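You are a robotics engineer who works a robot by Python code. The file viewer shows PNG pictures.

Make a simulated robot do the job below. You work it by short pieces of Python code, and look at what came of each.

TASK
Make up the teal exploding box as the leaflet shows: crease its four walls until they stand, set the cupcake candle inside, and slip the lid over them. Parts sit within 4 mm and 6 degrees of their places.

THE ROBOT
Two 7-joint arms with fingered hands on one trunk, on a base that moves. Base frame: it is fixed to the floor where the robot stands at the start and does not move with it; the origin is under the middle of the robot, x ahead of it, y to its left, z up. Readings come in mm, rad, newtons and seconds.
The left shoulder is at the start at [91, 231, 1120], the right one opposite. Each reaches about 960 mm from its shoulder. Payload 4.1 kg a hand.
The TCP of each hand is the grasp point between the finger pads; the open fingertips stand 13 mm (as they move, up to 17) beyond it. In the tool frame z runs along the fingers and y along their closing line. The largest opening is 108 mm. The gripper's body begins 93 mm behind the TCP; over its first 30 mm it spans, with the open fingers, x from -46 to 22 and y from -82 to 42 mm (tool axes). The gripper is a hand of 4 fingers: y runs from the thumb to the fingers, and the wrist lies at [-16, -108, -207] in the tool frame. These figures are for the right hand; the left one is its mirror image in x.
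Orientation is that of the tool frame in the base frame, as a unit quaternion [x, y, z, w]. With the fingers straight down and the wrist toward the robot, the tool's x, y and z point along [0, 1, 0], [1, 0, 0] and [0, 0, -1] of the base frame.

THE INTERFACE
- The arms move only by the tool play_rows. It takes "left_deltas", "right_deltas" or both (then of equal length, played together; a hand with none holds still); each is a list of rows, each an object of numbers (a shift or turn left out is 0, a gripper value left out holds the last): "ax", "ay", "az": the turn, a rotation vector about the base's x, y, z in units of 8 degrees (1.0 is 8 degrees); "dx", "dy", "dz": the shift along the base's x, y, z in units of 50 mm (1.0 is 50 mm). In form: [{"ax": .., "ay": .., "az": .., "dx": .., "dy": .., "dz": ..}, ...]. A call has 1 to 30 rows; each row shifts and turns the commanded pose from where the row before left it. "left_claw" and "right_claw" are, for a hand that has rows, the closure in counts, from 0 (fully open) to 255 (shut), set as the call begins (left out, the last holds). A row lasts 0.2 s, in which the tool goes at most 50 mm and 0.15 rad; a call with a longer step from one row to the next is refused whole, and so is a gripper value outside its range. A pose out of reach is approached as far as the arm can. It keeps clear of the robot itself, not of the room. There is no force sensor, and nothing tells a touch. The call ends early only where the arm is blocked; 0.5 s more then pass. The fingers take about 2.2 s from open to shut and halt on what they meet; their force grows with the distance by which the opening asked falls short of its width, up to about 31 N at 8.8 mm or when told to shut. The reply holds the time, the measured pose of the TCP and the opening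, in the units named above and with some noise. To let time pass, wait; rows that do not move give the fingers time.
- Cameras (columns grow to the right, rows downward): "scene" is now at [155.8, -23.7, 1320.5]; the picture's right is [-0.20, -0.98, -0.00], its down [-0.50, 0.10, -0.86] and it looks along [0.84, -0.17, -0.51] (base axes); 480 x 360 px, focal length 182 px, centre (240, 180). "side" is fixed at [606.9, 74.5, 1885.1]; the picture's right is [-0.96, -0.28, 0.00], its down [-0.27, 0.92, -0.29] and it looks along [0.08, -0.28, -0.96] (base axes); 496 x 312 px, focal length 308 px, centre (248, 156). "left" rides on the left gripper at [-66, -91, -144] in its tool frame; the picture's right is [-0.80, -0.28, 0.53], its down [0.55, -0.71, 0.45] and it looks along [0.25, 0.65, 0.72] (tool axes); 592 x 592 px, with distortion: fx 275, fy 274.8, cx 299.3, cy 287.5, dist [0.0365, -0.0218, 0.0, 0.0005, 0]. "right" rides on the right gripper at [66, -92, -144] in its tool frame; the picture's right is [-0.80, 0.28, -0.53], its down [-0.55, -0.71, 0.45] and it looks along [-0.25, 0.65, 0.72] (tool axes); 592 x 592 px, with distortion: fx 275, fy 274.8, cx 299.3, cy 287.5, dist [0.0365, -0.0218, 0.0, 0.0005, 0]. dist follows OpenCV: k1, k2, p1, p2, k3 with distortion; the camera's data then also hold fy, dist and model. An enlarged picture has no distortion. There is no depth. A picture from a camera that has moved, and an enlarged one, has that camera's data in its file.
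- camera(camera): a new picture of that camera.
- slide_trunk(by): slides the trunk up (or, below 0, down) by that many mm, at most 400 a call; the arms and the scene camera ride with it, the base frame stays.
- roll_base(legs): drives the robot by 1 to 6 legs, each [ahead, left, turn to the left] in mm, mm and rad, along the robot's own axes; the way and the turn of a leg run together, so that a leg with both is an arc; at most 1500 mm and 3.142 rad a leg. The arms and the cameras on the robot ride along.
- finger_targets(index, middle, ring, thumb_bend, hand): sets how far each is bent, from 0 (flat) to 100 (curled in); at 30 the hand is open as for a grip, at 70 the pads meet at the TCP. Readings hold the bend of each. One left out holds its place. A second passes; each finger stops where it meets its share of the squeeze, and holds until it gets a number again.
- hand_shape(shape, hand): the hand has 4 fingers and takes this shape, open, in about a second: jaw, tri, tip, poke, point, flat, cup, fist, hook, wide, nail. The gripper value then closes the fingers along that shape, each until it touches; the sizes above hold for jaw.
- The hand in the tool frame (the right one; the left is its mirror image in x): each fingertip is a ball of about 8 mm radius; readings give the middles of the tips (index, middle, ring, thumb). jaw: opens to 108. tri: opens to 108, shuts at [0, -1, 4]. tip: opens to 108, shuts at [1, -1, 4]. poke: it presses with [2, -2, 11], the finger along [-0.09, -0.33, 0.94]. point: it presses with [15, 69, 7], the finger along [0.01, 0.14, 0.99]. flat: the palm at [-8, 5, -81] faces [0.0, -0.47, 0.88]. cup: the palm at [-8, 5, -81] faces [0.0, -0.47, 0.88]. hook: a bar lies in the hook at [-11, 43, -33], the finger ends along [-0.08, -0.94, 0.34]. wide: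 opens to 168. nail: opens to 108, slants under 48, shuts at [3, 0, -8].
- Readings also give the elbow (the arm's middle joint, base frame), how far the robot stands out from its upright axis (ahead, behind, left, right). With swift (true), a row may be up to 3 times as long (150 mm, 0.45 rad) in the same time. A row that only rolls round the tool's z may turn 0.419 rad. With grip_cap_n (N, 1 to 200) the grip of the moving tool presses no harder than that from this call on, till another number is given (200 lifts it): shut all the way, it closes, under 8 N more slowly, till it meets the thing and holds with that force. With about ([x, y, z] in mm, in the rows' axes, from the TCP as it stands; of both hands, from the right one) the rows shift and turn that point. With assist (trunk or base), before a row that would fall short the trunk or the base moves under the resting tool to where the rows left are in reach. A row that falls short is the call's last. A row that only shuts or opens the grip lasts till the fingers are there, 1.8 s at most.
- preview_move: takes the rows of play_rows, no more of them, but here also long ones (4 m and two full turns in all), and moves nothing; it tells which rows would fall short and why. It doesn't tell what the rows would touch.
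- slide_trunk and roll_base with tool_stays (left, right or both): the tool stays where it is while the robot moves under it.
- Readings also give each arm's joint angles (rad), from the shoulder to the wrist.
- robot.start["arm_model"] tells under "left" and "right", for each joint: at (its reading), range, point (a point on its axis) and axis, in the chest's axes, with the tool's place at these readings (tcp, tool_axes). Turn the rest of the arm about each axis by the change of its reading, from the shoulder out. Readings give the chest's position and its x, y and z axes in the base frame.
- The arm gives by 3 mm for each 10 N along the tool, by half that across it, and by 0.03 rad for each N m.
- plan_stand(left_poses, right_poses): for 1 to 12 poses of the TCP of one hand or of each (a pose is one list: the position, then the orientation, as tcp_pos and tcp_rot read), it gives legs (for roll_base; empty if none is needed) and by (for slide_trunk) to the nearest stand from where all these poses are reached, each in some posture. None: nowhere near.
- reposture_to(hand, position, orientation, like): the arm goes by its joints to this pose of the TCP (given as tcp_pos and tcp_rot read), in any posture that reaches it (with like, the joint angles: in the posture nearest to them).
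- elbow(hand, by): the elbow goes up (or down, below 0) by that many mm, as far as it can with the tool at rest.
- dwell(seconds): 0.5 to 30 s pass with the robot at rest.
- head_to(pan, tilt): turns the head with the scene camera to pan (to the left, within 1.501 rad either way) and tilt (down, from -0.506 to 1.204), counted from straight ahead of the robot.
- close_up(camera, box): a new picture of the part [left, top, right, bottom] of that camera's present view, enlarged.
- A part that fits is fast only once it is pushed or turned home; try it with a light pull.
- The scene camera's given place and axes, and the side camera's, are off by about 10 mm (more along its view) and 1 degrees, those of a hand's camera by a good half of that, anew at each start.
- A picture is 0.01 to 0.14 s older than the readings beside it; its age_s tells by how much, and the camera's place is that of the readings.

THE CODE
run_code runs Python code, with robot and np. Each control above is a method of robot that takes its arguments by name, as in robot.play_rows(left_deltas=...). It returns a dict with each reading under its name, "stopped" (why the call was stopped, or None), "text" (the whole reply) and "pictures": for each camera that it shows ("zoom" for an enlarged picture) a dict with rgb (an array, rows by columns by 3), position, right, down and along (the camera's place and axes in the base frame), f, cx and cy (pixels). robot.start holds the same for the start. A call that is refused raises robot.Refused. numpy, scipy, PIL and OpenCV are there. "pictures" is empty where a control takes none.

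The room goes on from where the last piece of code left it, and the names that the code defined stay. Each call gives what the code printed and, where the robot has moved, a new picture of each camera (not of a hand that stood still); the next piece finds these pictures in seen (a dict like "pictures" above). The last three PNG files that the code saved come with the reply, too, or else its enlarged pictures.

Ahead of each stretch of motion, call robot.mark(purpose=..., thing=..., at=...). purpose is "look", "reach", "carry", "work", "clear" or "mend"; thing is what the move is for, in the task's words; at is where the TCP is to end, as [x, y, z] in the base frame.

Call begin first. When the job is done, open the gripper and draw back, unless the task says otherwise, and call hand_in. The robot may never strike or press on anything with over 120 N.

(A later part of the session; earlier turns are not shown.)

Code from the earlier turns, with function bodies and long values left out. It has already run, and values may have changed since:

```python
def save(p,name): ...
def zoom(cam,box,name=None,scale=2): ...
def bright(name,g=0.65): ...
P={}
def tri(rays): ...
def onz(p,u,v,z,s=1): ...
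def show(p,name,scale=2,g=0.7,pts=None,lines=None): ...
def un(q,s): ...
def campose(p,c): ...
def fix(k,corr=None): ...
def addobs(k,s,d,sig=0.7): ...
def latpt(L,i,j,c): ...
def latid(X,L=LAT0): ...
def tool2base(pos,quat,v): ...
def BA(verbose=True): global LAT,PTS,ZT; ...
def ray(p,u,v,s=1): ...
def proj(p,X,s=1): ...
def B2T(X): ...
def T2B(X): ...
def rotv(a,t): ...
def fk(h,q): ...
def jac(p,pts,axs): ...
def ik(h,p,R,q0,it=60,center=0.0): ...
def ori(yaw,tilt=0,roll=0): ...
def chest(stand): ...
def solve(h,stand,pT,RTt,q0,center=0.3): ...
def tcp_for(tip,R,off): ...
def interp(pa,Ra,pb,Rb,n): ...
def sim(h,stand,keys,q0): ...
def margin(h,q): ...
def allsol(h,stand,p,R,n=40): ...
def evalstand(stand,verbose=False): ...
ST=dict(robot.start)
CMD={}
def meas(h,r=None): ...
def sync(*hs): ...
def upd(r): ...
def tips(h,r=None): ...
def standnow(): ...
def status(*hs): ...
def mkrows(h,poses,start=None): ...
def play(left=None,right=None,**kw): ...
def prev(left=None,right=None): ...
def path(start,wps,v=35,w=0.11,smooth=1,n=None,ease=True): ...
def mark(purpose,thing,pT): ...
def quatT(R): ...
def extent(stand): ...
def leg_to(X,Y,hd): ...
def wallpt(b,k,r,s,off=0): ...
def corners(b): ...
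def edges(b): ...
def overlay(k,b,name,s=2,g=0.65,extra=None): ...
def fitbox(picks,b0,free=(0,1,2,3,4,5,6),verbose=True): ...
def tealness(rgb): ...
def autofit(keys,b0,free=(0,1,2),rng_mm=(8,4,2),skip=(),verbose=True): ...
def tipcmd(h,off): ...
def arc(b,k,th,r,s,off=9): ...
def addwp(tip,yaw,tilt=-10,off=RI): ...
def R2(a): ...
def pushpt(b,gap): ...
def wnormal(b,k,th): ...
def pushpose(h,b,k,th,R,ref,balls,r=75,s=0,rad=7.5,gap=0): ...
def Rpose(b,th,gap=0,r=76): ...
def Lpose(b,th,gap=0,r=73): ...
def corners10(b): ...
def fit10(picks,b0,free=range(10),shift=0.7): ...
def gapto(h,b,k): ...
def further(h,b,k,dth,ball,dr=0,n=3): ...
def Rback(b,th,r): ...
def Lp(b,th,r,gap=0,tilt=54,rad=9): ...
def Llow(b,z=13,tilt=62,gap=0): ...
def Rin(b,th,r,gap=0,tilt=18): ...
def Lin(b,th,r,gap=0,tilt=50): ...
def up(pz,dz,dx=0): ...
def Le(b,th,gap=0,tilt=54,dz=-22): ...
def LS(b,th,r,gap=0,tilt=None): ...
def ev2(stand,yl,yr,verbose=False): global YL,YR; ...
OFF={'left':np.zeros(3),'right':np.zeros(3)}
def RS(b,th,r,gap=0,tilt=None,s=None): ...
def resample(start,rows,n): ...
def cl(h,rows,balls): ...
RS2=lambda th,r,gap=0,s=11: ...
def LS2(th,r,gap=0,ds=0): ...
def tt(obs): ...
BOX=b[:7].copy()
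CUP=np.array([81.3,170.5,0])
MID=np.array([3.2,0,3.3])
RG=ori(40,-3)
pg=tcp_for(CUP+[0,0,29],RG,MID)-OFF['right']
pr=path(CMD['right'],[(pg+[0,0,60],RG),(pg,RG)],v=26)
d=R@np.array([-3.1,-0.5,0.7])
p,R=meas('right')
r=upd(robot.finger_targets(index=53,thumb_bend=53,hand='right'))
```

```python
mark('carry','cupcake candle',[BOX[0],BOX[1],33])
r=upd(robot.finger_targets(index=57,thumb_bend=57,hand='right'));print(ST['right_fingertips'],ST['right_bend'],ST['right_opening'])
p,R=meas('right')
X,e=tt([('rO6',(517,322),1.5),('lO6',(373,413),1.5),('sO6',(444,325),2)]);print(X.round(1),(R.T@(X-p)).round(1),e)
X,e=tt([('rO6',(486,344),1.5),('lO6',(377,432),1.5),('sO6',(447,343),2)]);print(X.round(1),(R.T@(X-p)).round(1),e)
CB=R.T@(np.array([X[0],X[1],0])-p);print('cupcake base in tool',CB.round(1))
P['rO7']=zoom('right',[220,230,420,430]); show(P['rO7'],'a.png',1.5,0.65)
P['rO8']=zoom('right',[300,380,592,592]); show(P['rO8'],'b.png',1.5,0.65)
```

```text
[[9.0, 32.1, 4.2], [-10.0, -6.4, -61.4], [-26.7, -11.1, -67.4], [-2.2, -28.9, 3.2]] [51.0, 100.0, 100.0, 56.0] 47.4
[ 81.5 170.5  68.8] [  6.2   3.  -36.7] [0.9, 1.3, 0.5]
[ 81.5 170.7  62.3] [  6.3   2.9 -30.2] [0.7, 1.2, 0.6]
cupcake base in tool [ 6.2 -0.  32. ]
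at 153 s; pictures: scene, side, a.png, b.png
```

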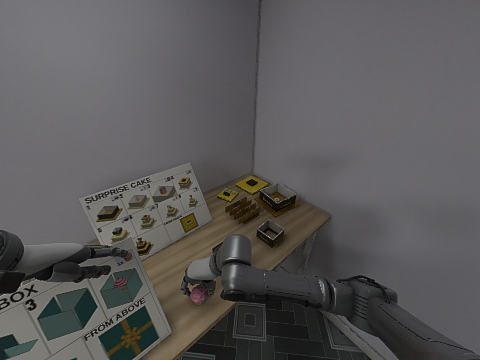

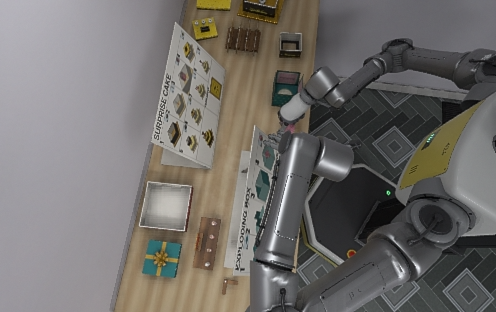

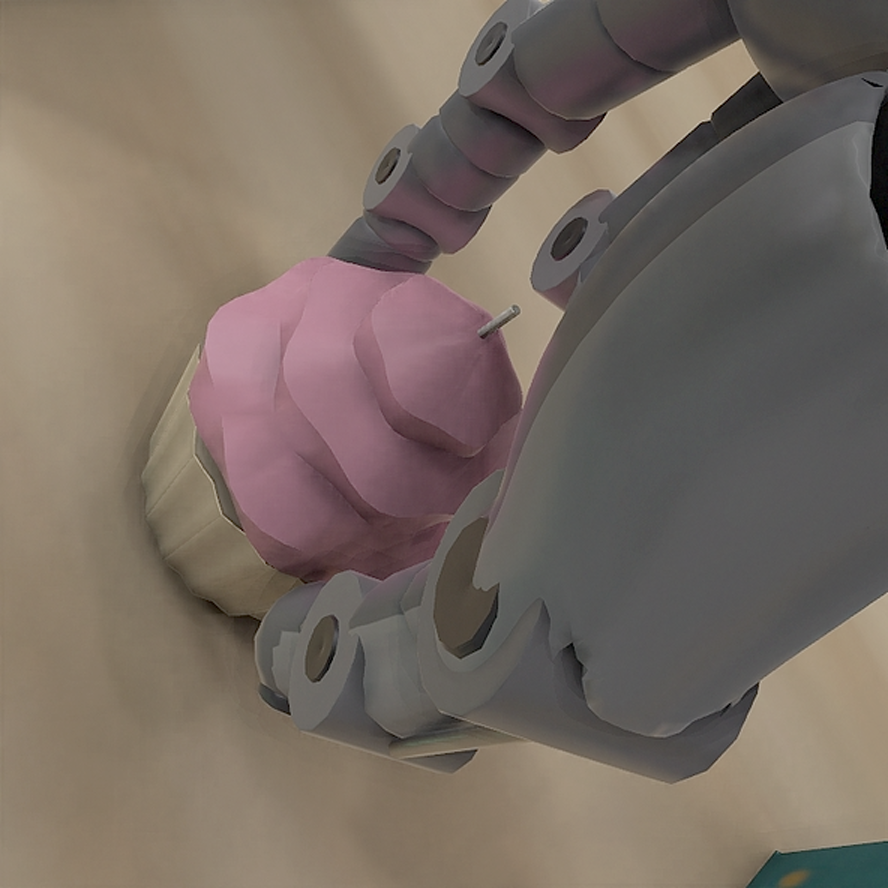

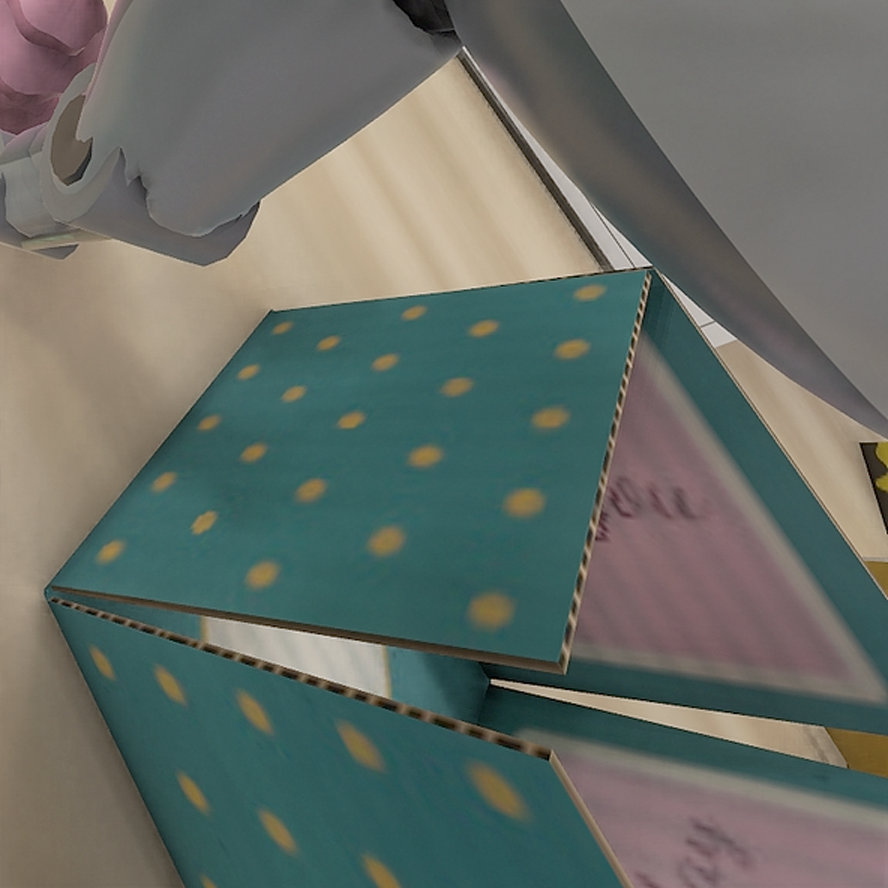

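```python
CB=np.array([6.2,1.2,32.0]);RP=ori(40.5,-3)
p0,R0_=CMD['right'];OFF['right']=np.array([1.8,1.0,0.2])
pp=tcp_for([BOX[0],BOX[1],0.8],RP,CB)-OFF['right']
pr=path(CMD['right'],[(p0+[0,0,35],R0_),(np.array([p0[0]+2,p0[1]-12,p0[2]+125]),R0_),(pp+[0,8,128],RP),(pp+[0,0,104],RP)],v=28,smooth=0.8)
for q,Rq in pr: print((q+OFF['right']+Rq@CB).round(),end=' ')
r=prev(None,pr)
if 'every row' in r['text']:
    mark('carry','cupcake candle',pp)
    r=play(right=pr);status('right');print(ST['right_fingertips'])
    P['rO9']=zoom('right',[130,230,430,530]); show(P['rO9'],'a.png',1.5,0.65)
    P['lO9']=zoom('left',[345,50,485,190]); show(P['lO9'],'b.png',1.5,0.65)
    P['sO9']=zoom('scene',[195,225,275,295]); show(P['sO9'],'c.png',2,0.65)
```

```text
[ 82. 172.  12.] [ 83. 171.  37.] [ 83. 169.  61.] [ 84. 165.  85.] [ 84. 161. 108.] [ 86. 148. 122.] [ 90. 127. 126.] [ 94. 102. 127.] [ 98.  78. 127.] [101.  54. 128.] [104.  34. 123.] [105.  25. 112.] [105.  22. 105.] every row is in reach
right T [108.2  15.9 138.1] err [2.9 1.  1.6] rot err deg [-0.18  0.26 -0.54] open 47.3 bend [51.0, 100.0, 100.0, 56.0]
    q [ 0.77  0.74 -0.71  2.03  1.18 -1.23 -0.04] elbow [-284. -186.  243.] tips [[127.1, 43.5, 135.4], [107.5, 2.3, 199.1], [114.4, -13.7, 204.9], [87.6, -4.2, 133.6]]
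stand [-383.2  373.2  -28.   108.4] clock 156.2
[[9.0, 32.1, 4.2], [-10.0, -6.4, -61.4], [-26.7, -11.1, -67.4], [-2.2, -28.9, 3.2]]
at 156 s; pictures: scene, right, side, a.png, b.png, c.png
```

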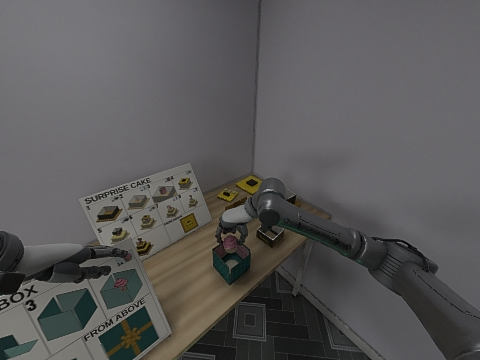

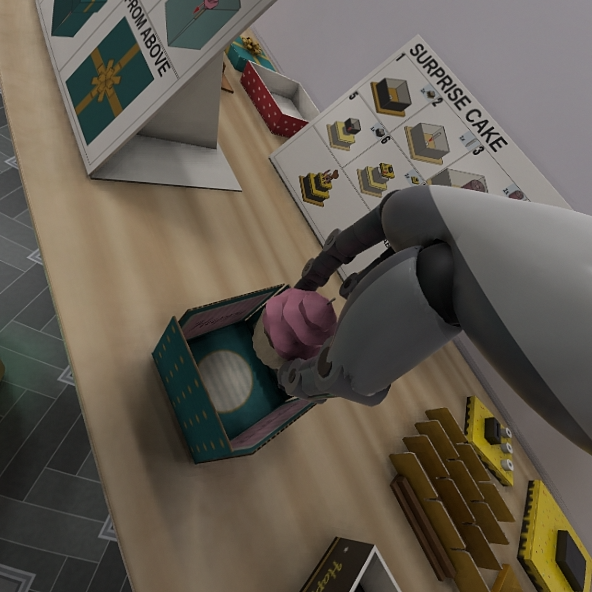

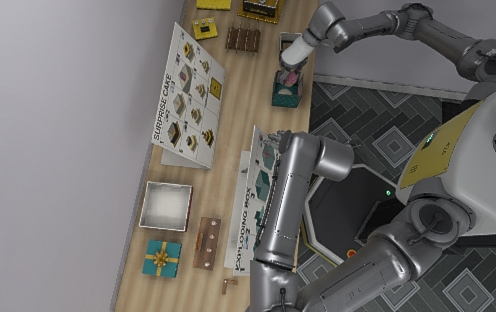

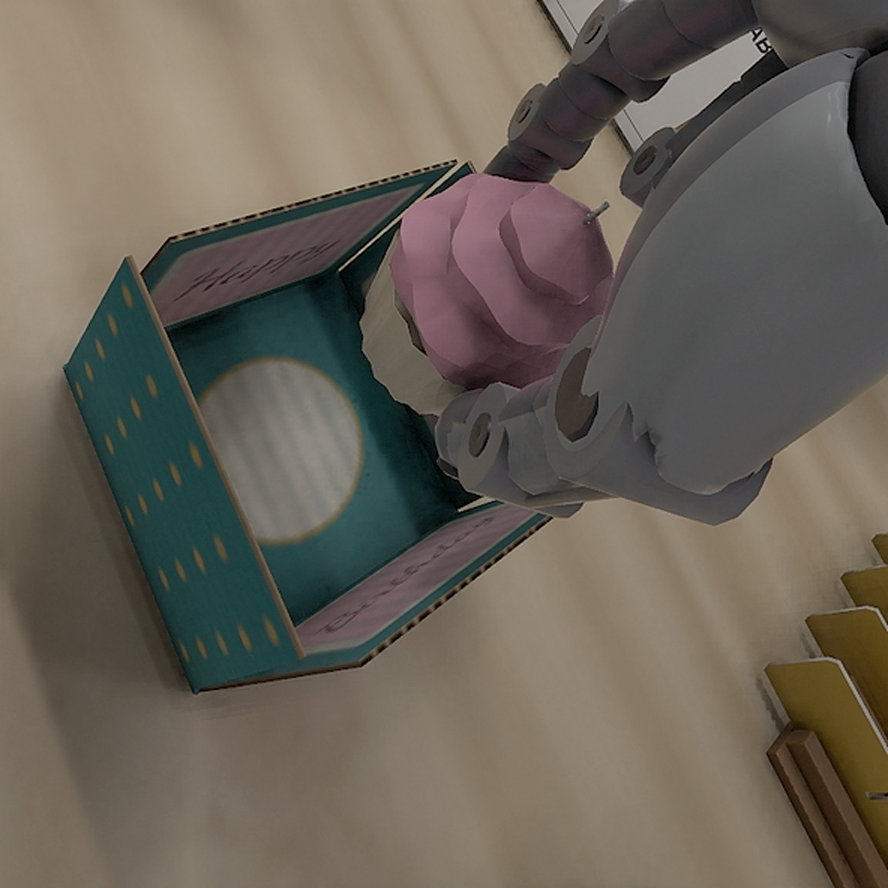

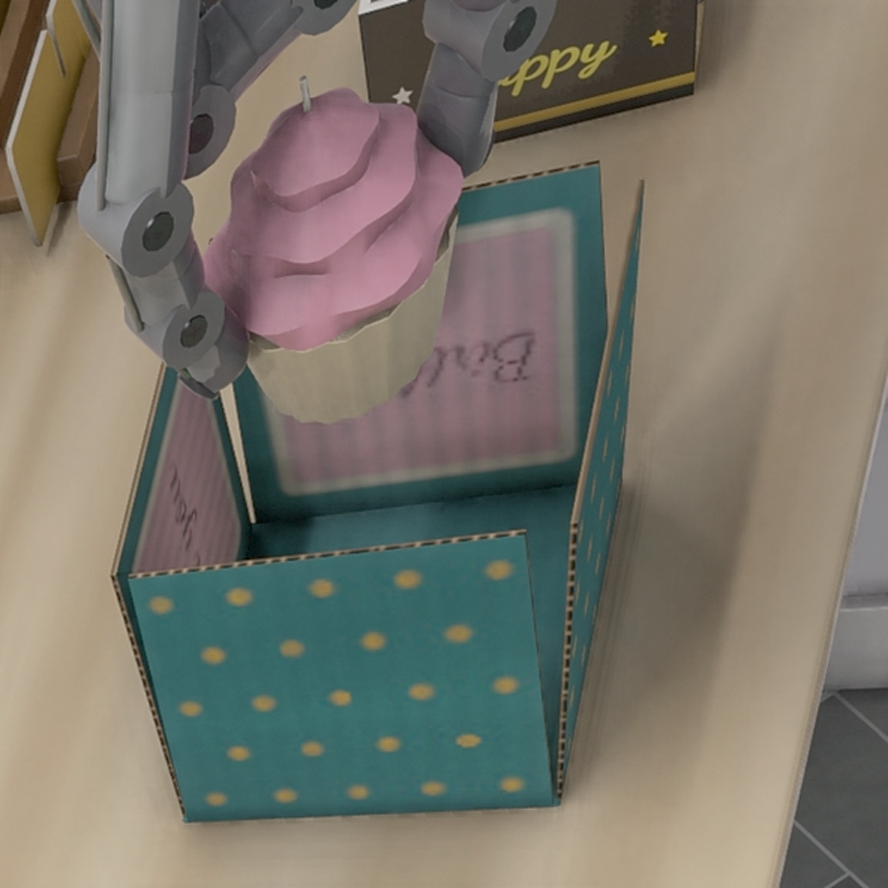

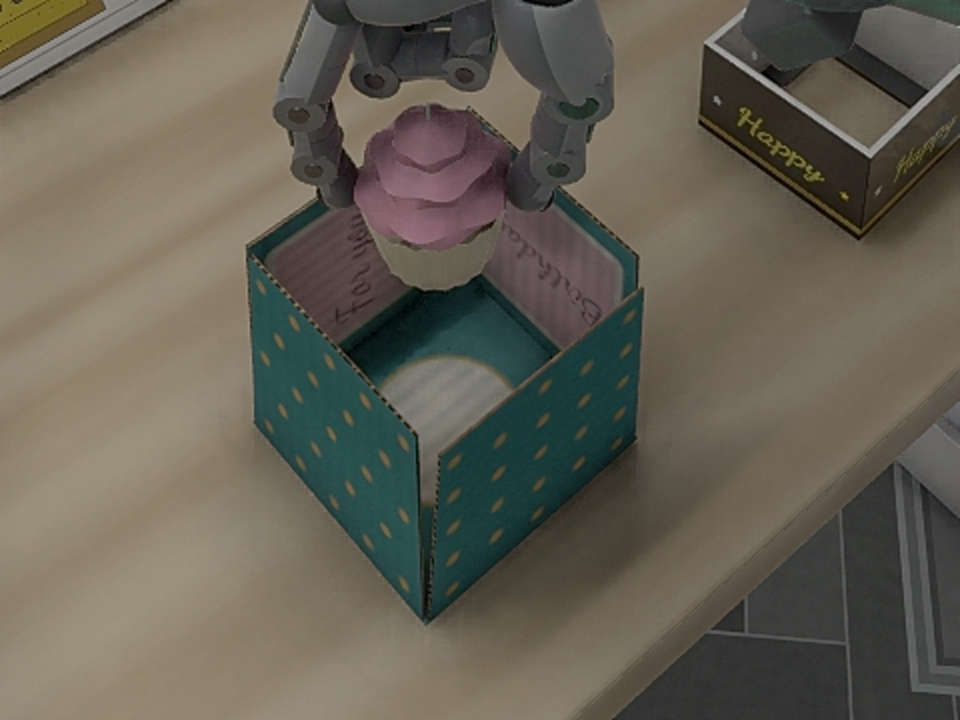

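```python
b=fit10([('rO9',1.5,{'M-':(131,256),'HM':(65,368),'MB':(195,692),'M+':(303,656),'B-':(361,664),'H+':(171,238),'H-':(456,161),'F+':(469,162),'FH':(339,270),'BF':(457,511)}),
 ('lO9',1.5,{'HM':(559,806),'FH':(184,822),'H+':(525,532),'H-':(131,575),'F+':(114,576),'M-':(574,524),'M+':(642,180),'B-':(599,162),'BF':(252,523)}),
 ('sO9',2,{'HM':(427,624),'MB':(637,439),'FH':(254,423),'H+':(416,433),'M-':(440,454),'M+':(642,288),'B-':(637,258),'F+':(247,246),'H-':(252,252),'B+':(469,107)})],BOX,free=range(7))
BOX=b[:7].copy()
p,R=meas('right')
for n,a,c,d in [('wick top',(605,205),(303,78),(428,103)),('wick base',(587,220),(308,108),(428,119))]:
    X,e=tt([('rO9',a,1.5),('lO9',c,1.5),('sO9',d,2)]);print(n,X.round(1),(R.T@(X-p)).round(1),e)
print('base by grip',(p+R@CB).round(1))
for k,s in (('rO9',1.5),('lO9',1.5),('sO9',2)):
    c=p+R@CB;ring=[c+[20*np.cos(a),20*np.sin(a),0] for a in np.radians(range(0,360,20))]+[np.array([BOX[0]+30*np.cos(a),BOX[1]+30*np.sin(a),0.5]) for a in np.radians(range(0,360,20))]+[c+[0,0,69]]
    overlay(k,BOX,k+'.png',s=s,extra=ring)
```

```text
box [133.7  -8.2  82.8  87.4  85.2  94.4  84.6   0.    0.    0. ] sd [ 1.3  2.2  0.2  1.2  1.2  0.7 11.4] 
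   res [  -0.2 -105.     6.9   -0.    64.7  128.9   66.2  134.1  -16.     0.5   -1.3   -4.5   71.1   23.1   -4.6  -85.4   -2.6  -86.7   57.9   24.    31.5   -7.4
  -20.6   72.7   35.4    0.8  -21.1  -34.3  -30.6   78.6  -25.3   94.    51.2 -120.    51.9    0.8   -0.5  -40.9    2.5   -9.8   92.   -97.2  -89.4   20.8
   -0.8    0.4 -104.9   36.8   97.3  -89.5    7.4   11.4  -98.3   16.4    0.2  -69.    -1.2  -54. ]
wick top [104.7  22.9 174.8] [  7.7   3.5 -36.6] [0.8, 0.6, 0.4]
wick base [104.7  23.  168.5] [  7.7   3.3 -30.2] [0.4, 0.7, 0.7]
base by grip [106.3  22.4 106.2]
at 156 s; pictures: rO9.png, lO9.png, sO9.png
```

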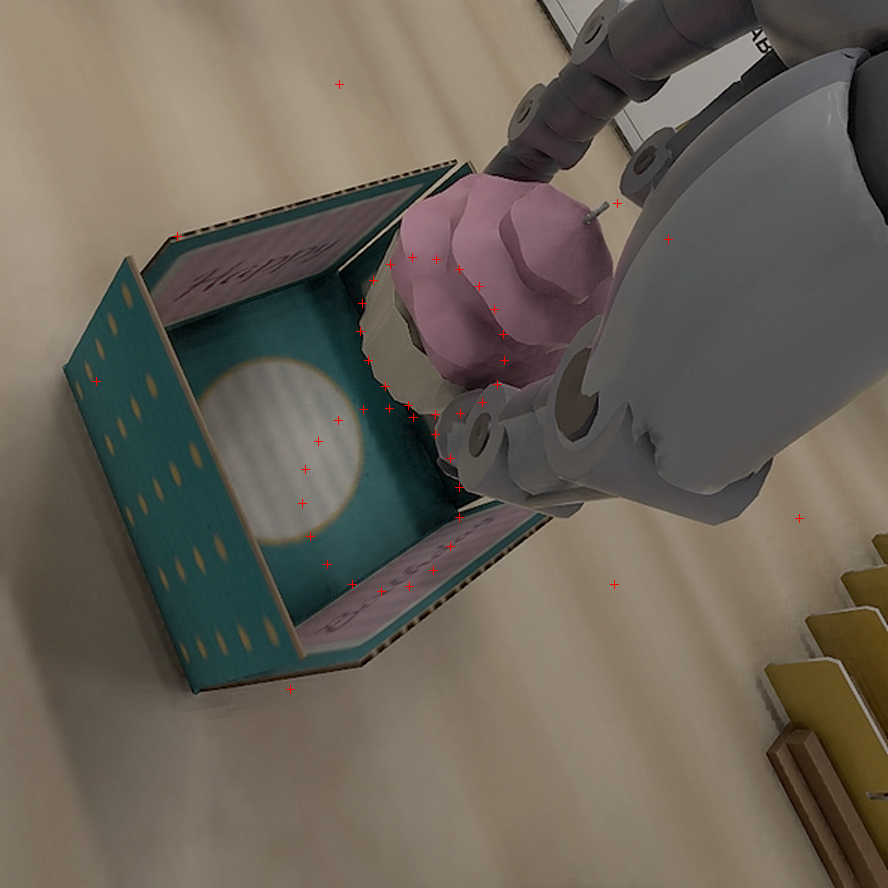

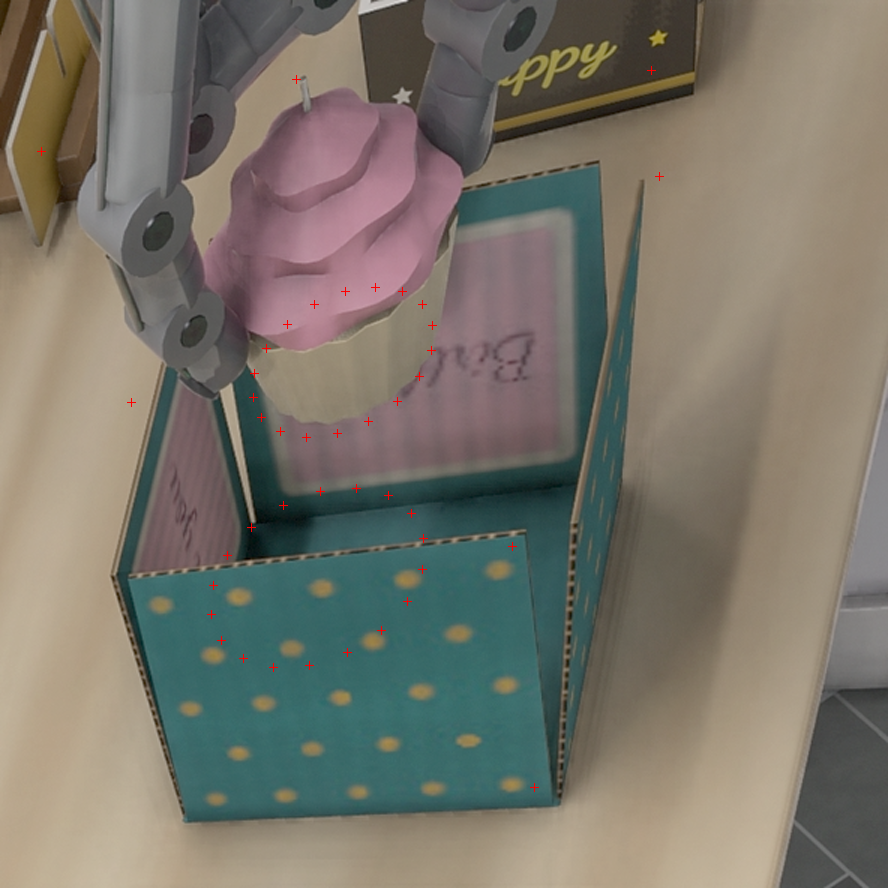

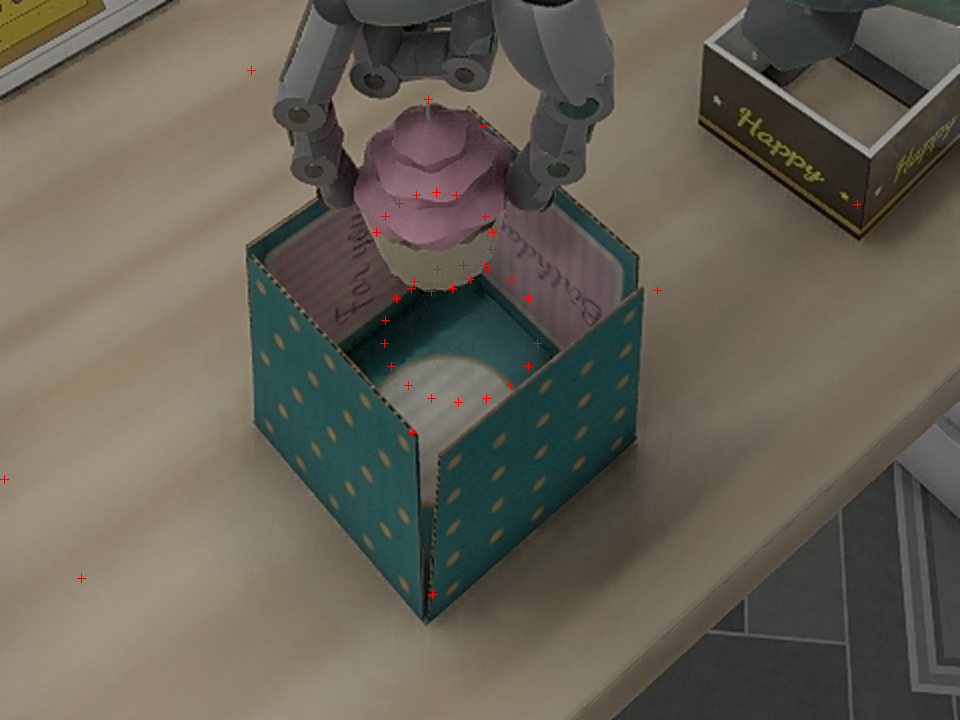

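```python
W0,W1=49.0,44.7
BOX=np.array([105.3,22.5,92.2,92.3,86.8,88.4,90.7])
b=fit10([('rO9',1.5,{'M-':(131,256),'HM':(65,368),'MB':(195,692),'M+':(303,656),'B-':(361,664),'H+':(171,238),'H-':(456,161),'F+':(469,162),'FH':(339,270),'BF':(457,511)}),
 ('lO9',1.5,{'HM':(559,806),'FH':(184,822),'H+':(525,532),'H-':(131,575),'F+':(114,576),'M-':(574,524),'M+':(642,180),'B-':(599,162),'BF':(252,523)}),
 ('sO9',2,{'HM':(427,624),'MB':(637,439),'FH':(254,423),'H+':(416,433),'M-':(440,454),'M+':(642,288),'B-':(637,258),'F+':(247,246),'H-':(252,252),'B+':(469,107)})],BOX,free=range(7))
BOX=b[:7].copy()
p,R=meas('right')
for k,s in (('rO9',1.5),('lO9',1.5),('sO9',2)):
    c=np.array([104.7,23,106.2]);ring=[c+[20*np.cos(a),20*np.sin(a),0] for a in np.radians(range(0,360,20))]+[np.array([BOX[0]+28*np.cos(a),BOX[1]+28*np.sin(a),0.5]) for a in np.radians(range(0,360,20))]+[c+[0,0,69]]
    overlay(k,BOX,k+'.png',s=s,extra=ring)
```

```text
box [104.9  21.8  92.2  92.2  87.   88.2  90.1   0.    0.    0. ] sd [0.5 0.6 0.1 0.2 0.2 0.2 0.3] 
   res [-0.5 -0.2  1.1 -0.6  0.3 -1.3 -0.   0.4 -0.2  0.3 -0.2  0.5  0.6 -0.   0.2 -0.5 -0.5  0.6 -0.4  0.4 -1.2 -1.   1.  -1.2  0.2  0.1 -0.2  0.4 -0.1 -0.1 -0.
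  0.  -0.4  0.4 -0.   0.2  0.6  1.  -0.2 -1.3 -1.5 -0.3  1.5 -0.6  0.5  0.7 -0.3  0.3 -0.  -0.1  0.2 -0.3  0.1  0.5  0.2  1.6 -0.3  0.1]
at 156 s; pictures: rO9.png, lO9.png, sO9.png
```

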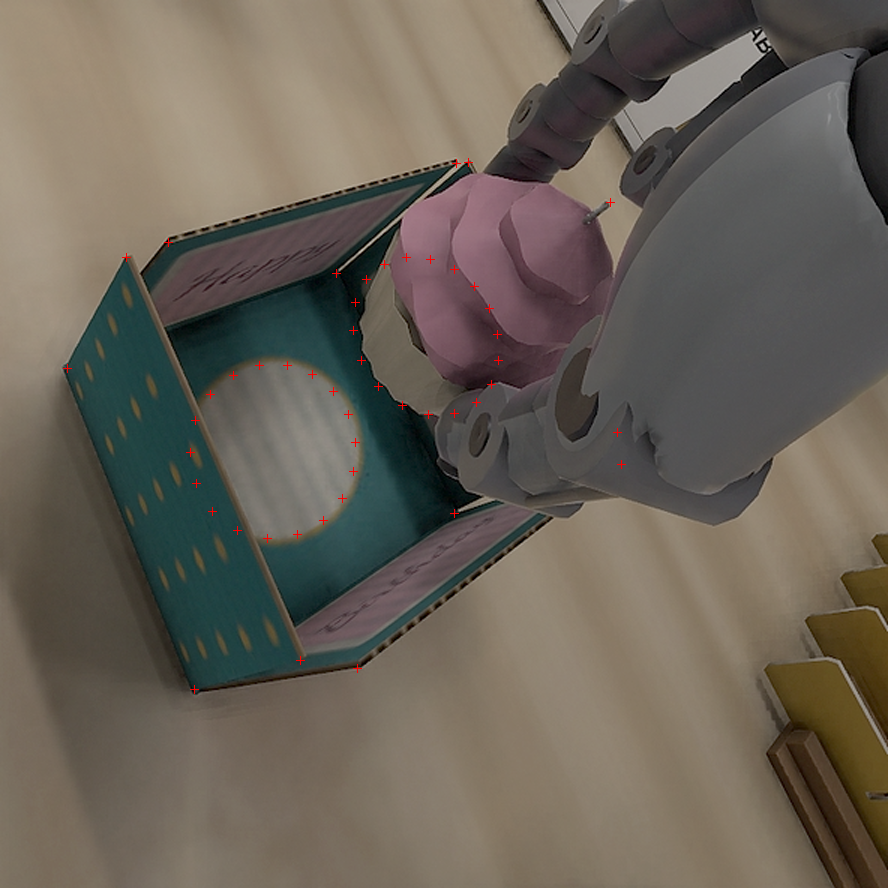

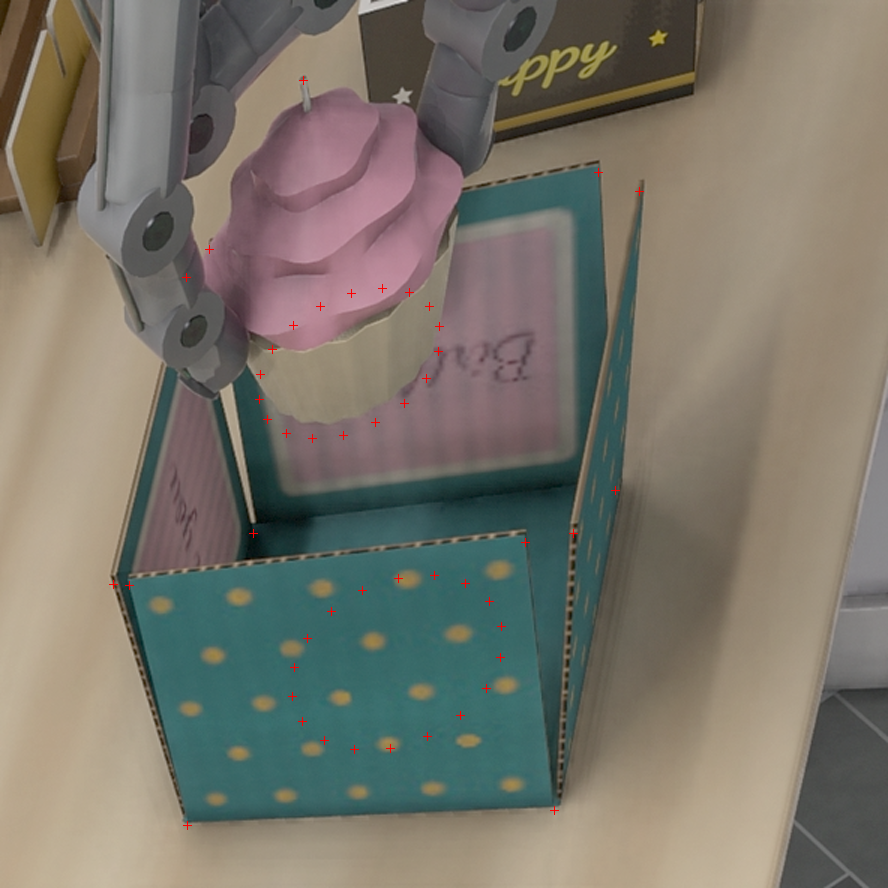

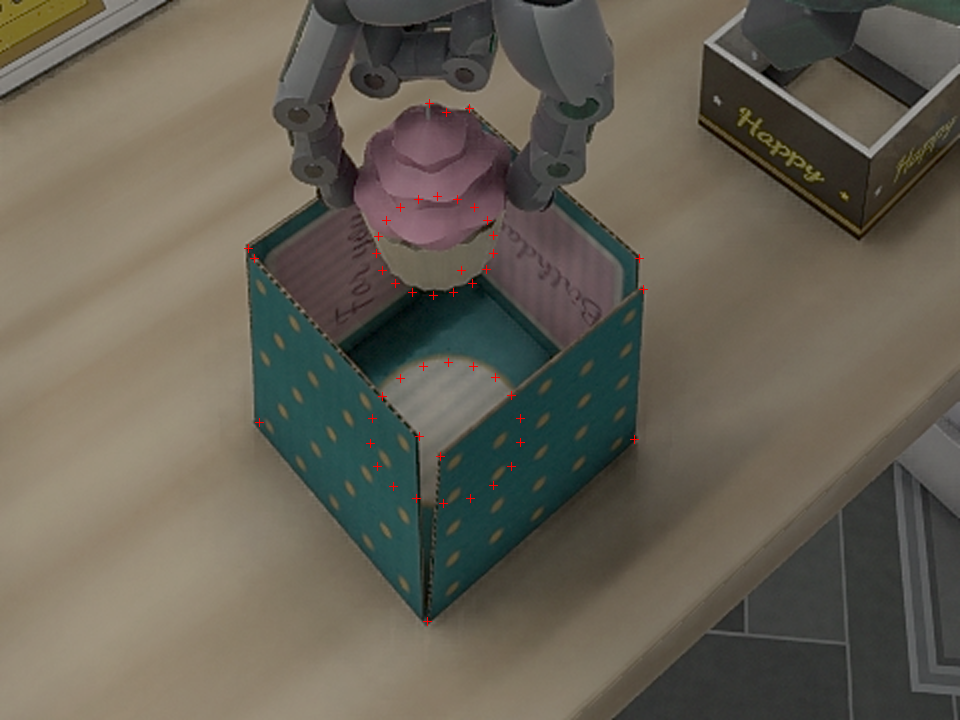

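```python
p,R=CMD['right']
pr=path(CMD['right'],[(p+[-0.4,-0.7,-20],R),(p+[-0.4,-0.7,-98],R)],v=18)
mark('carry','cupcake candle',pr[-1][0]+[0,0,-8])
r=play(right=pr);status('right');print(ST['right_fingertips'])
p,R=meas('right');print('base by grip',(p+R@CB).round(1))
P['rP1']=zoom('right',[130,200,430,500]); show(P['rP1'],'a.png',1.5,0.65)
P['lP1']=zoom('left',[345,50,485,190]); show(P['lP1'],'b.png',1.5,0.65)
P['sP1']=zoom('scene',[195,225,275,295]); show(P['sP1'],'c.png',2,0.65)
```

```text
right T [106.6  15.4  39.7] err [1.7 1.2 1.2] rot err deg [-0.18  0.26 -0.54] open 47.3 bend [51.0, 100.0, 100.0, 56.0]
    q [ 0.65  0.69 -0.79  1.91  1.07 -1.09 -0.16] elbow [-300. -167.  197.] tips [[125.6, 43.0, 37.0], [105.9, 1.8, 100.7], [112.9, -14.2, 106.5], [86.0, -4.7, 35.2]]
stand [-383.3  373.2  -28.   108.4] clock 158.3
[[9.0, 32.1, 4.2], [-10.0, -6.4, -61.4], [-26.7, -11.1, -67.4], [-2.2, -28.9, 3.2]]
base by grip [104.7  21.9   7.8]
at 158 s; pictures: scene, right, side, a.png, b.png, c.png
```

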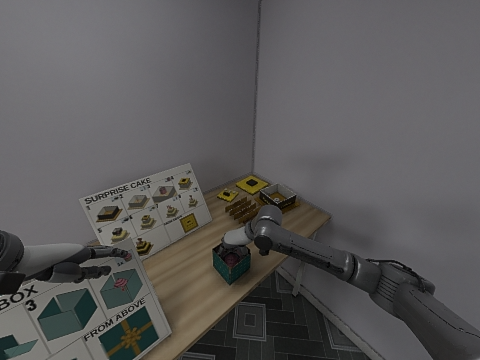

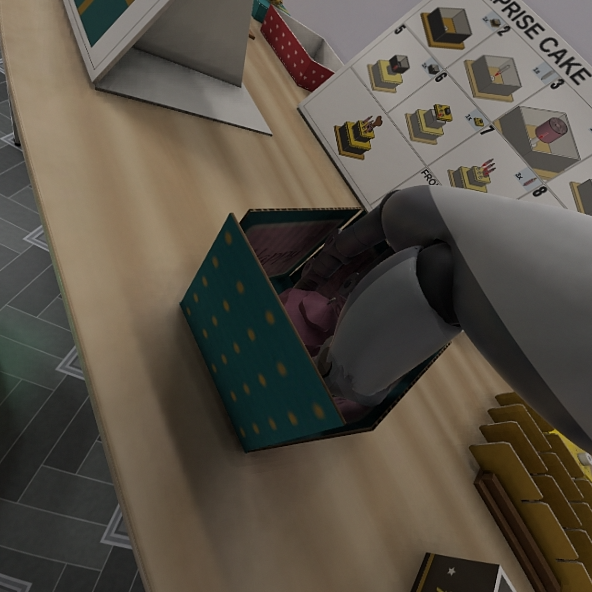

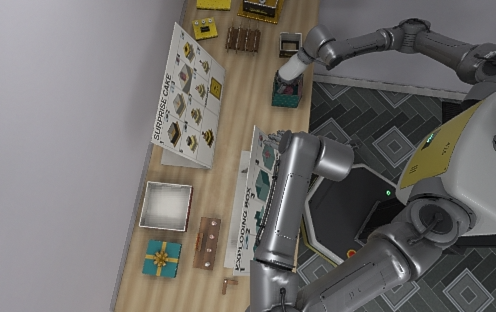

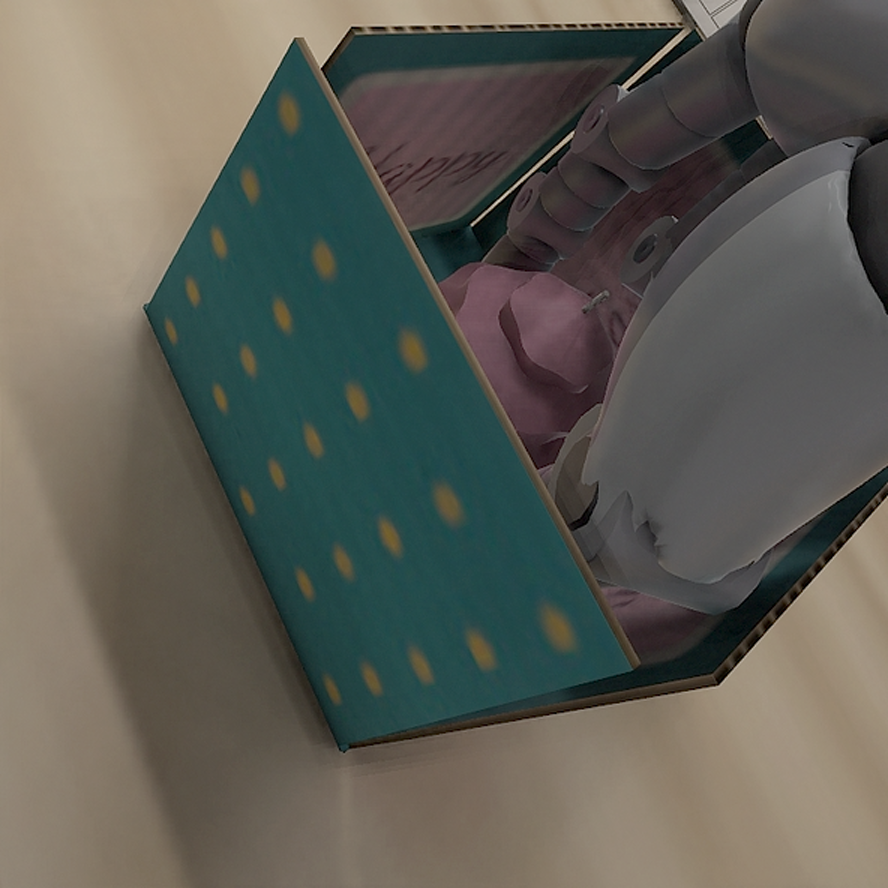

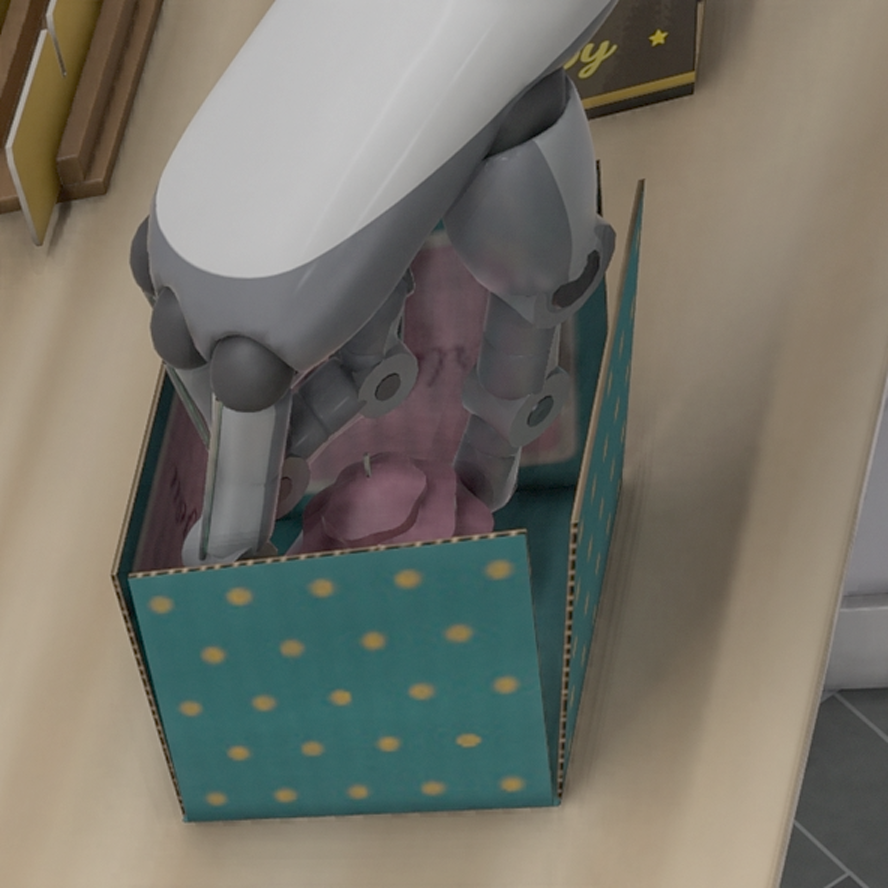

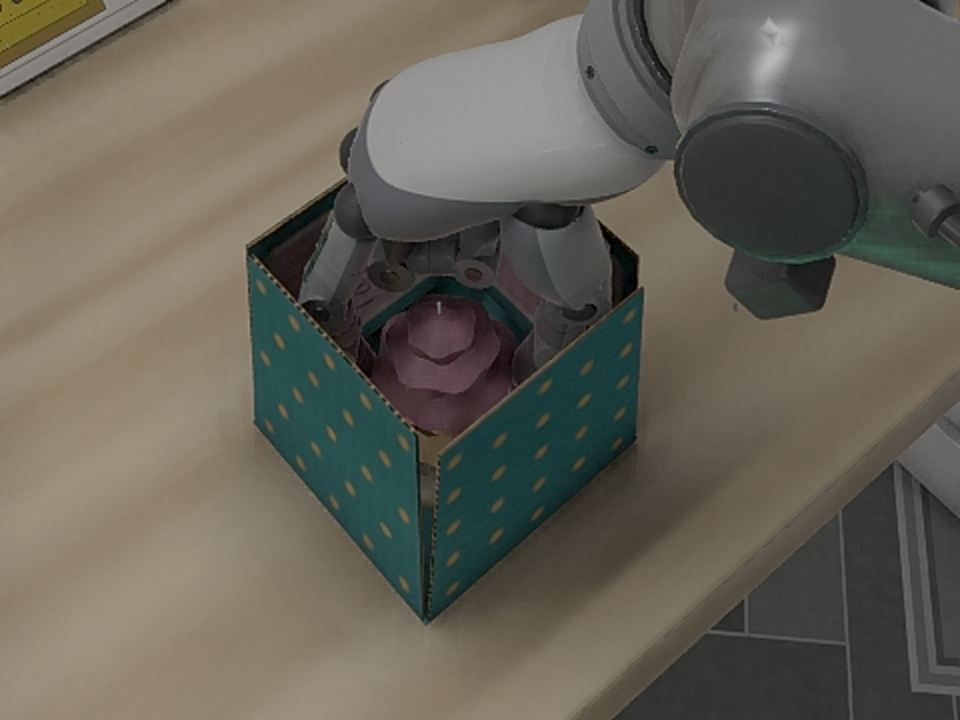

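```python
PK=[('rP1',1.5,{'M-':(301,39),'HM':(145,308),'MB':(343,751),'M+':(637,664),'B-':(718,682),'H+':(353,29),'H-':(684,26),'FH':(471,228)}),
 ('lP1',1.5,{'HM':(559,806),'FH':(184,822),'H+':(525,532),'H-':(131,575),'F+':(114,576),'M-':(574,524),'M+':(642,180),'B-':(599,162)}),
 ('sP1',2,{'HM':(427,624),'MB':(637,439),'FH':(254,423),'H+':(416,433),'M-':(440,454),'M+':(642,288),'B-':(637,258),'F+':(247,246),'H-':(252,252)})]
b=fit10(PK,BOX,free=range(7))
def relpoint(PK,b,obs):
    """triangulate a point after shifting each picture so that the box corners agree"""
    c=corners(b[:7]);O=[]
    for (k,s,d),q in zip(PK,obs):
        if q is None: continue
        sh=np.mean([proj(fix(k),T2B(c[n]))-un(v,s) for n,v in d.items()],0)*s
        O.append((k,np.array(q)+sh,s))
    return tt(O)
X,e=relpoint(PK,b,[(605,295),(367,456),(439,301)]);print('wick',X.round(1),e,'rel',(X[:2]-b[:2]).round(1))
X,e=relpoint(PK,b,[(587,310),(370,478),(439,315)]);print('wick base',X.round(1),e,'rel',(X[:2]-b[:2]).round(1))
```

```text
box [104.6  22.4  92.1  92.4  87.   88.4  90.    0.    0.    0. ] sd [0.5 0.7 0.1 0.2 0.2 0.3 0.3] 
   res [-0.6 -0.5  0.7  0.2 -0.1 -0.6  0.2  0.8 -0.   0.3 -0.1  0.3  0.4 -0.3 -0.6  0.1 -1.1 -0.8  1.  -1.1  0.3  0.1 -0.1  0.3 -0.2 -0.   0.   0.2 -0.3  0.5  0.2
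  0.6 -0.3 -1.2 -1.5 -0.2  1.4 -0.6  0.6  0.6 -0.4  0.3 -0.1 -0.  -0.  -0.  -0.   0.4  0.4  1.4]
wick [104.4  22.3  73.8] [0.4, 0.2, 0.4] rel [-0.2 -0.1]
wick base [104.5  22.5  67.1] [0.5, 0.3, 0.3] rel [-0.1  0.1]
at 158 s; pictures: none, as the robot has not moved
```

```python
p,R=CMD['right']
r=play(right=[(p+[0.3,0,-4.5],R),(p+[0.3,0,-7.2],R)])
p,R=meas('right');print('base by grip',(p+R@CB).round(1))
mark('clear','cupcake candle',p+[0,0,110])
r=upd(robot.finger_targets(index=45,thumb_bend=45,hand='right'));status('right');print(ST['right_fingertips'])
P['rP2']=zoom('right',[130,200,430,500]); show(P['rP2'],'a.png',1.5,0.55)
P['lP2']=zoom('left',[345,50,485,190]); show(P['lP2'],'b.png',1.5,0.65)
P['sP2']=zoom('scene',[195,225,275,295]); show(P['sP2'],'c.png',2,0.55)
```

```text
base by grip [105.6  22.5   1.2]
right T [107.6  14.8  32.4] err [2.4 0.6 1.1] rot err deg [-0.18  0.26 -0.54] open 70.0 bend [45.0, 100.0, 100.0, 44.0]
    q [ 0.65  0.68 -0.8   1.9   1.07 -1.08 -0.17] elbow [-305. -164.  197.] tips [[134.2, 48.4, 30.2], [107.0, 1.1, 93.4], [113.9, -14.9, 99.2], [78.3, -14.9, 27.4]]
stand [-383.2  373.3  -28.   108.4] clock 160.2
[[8.7, 41.8, 4.2], [-10.0, -6.4, -61.4], [-26.7, -11.1, -67.4], [-3.9, -41.7, 3.1]]
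at 160 s; pictures: scene, right, side, a.png, b.png, c.png
```

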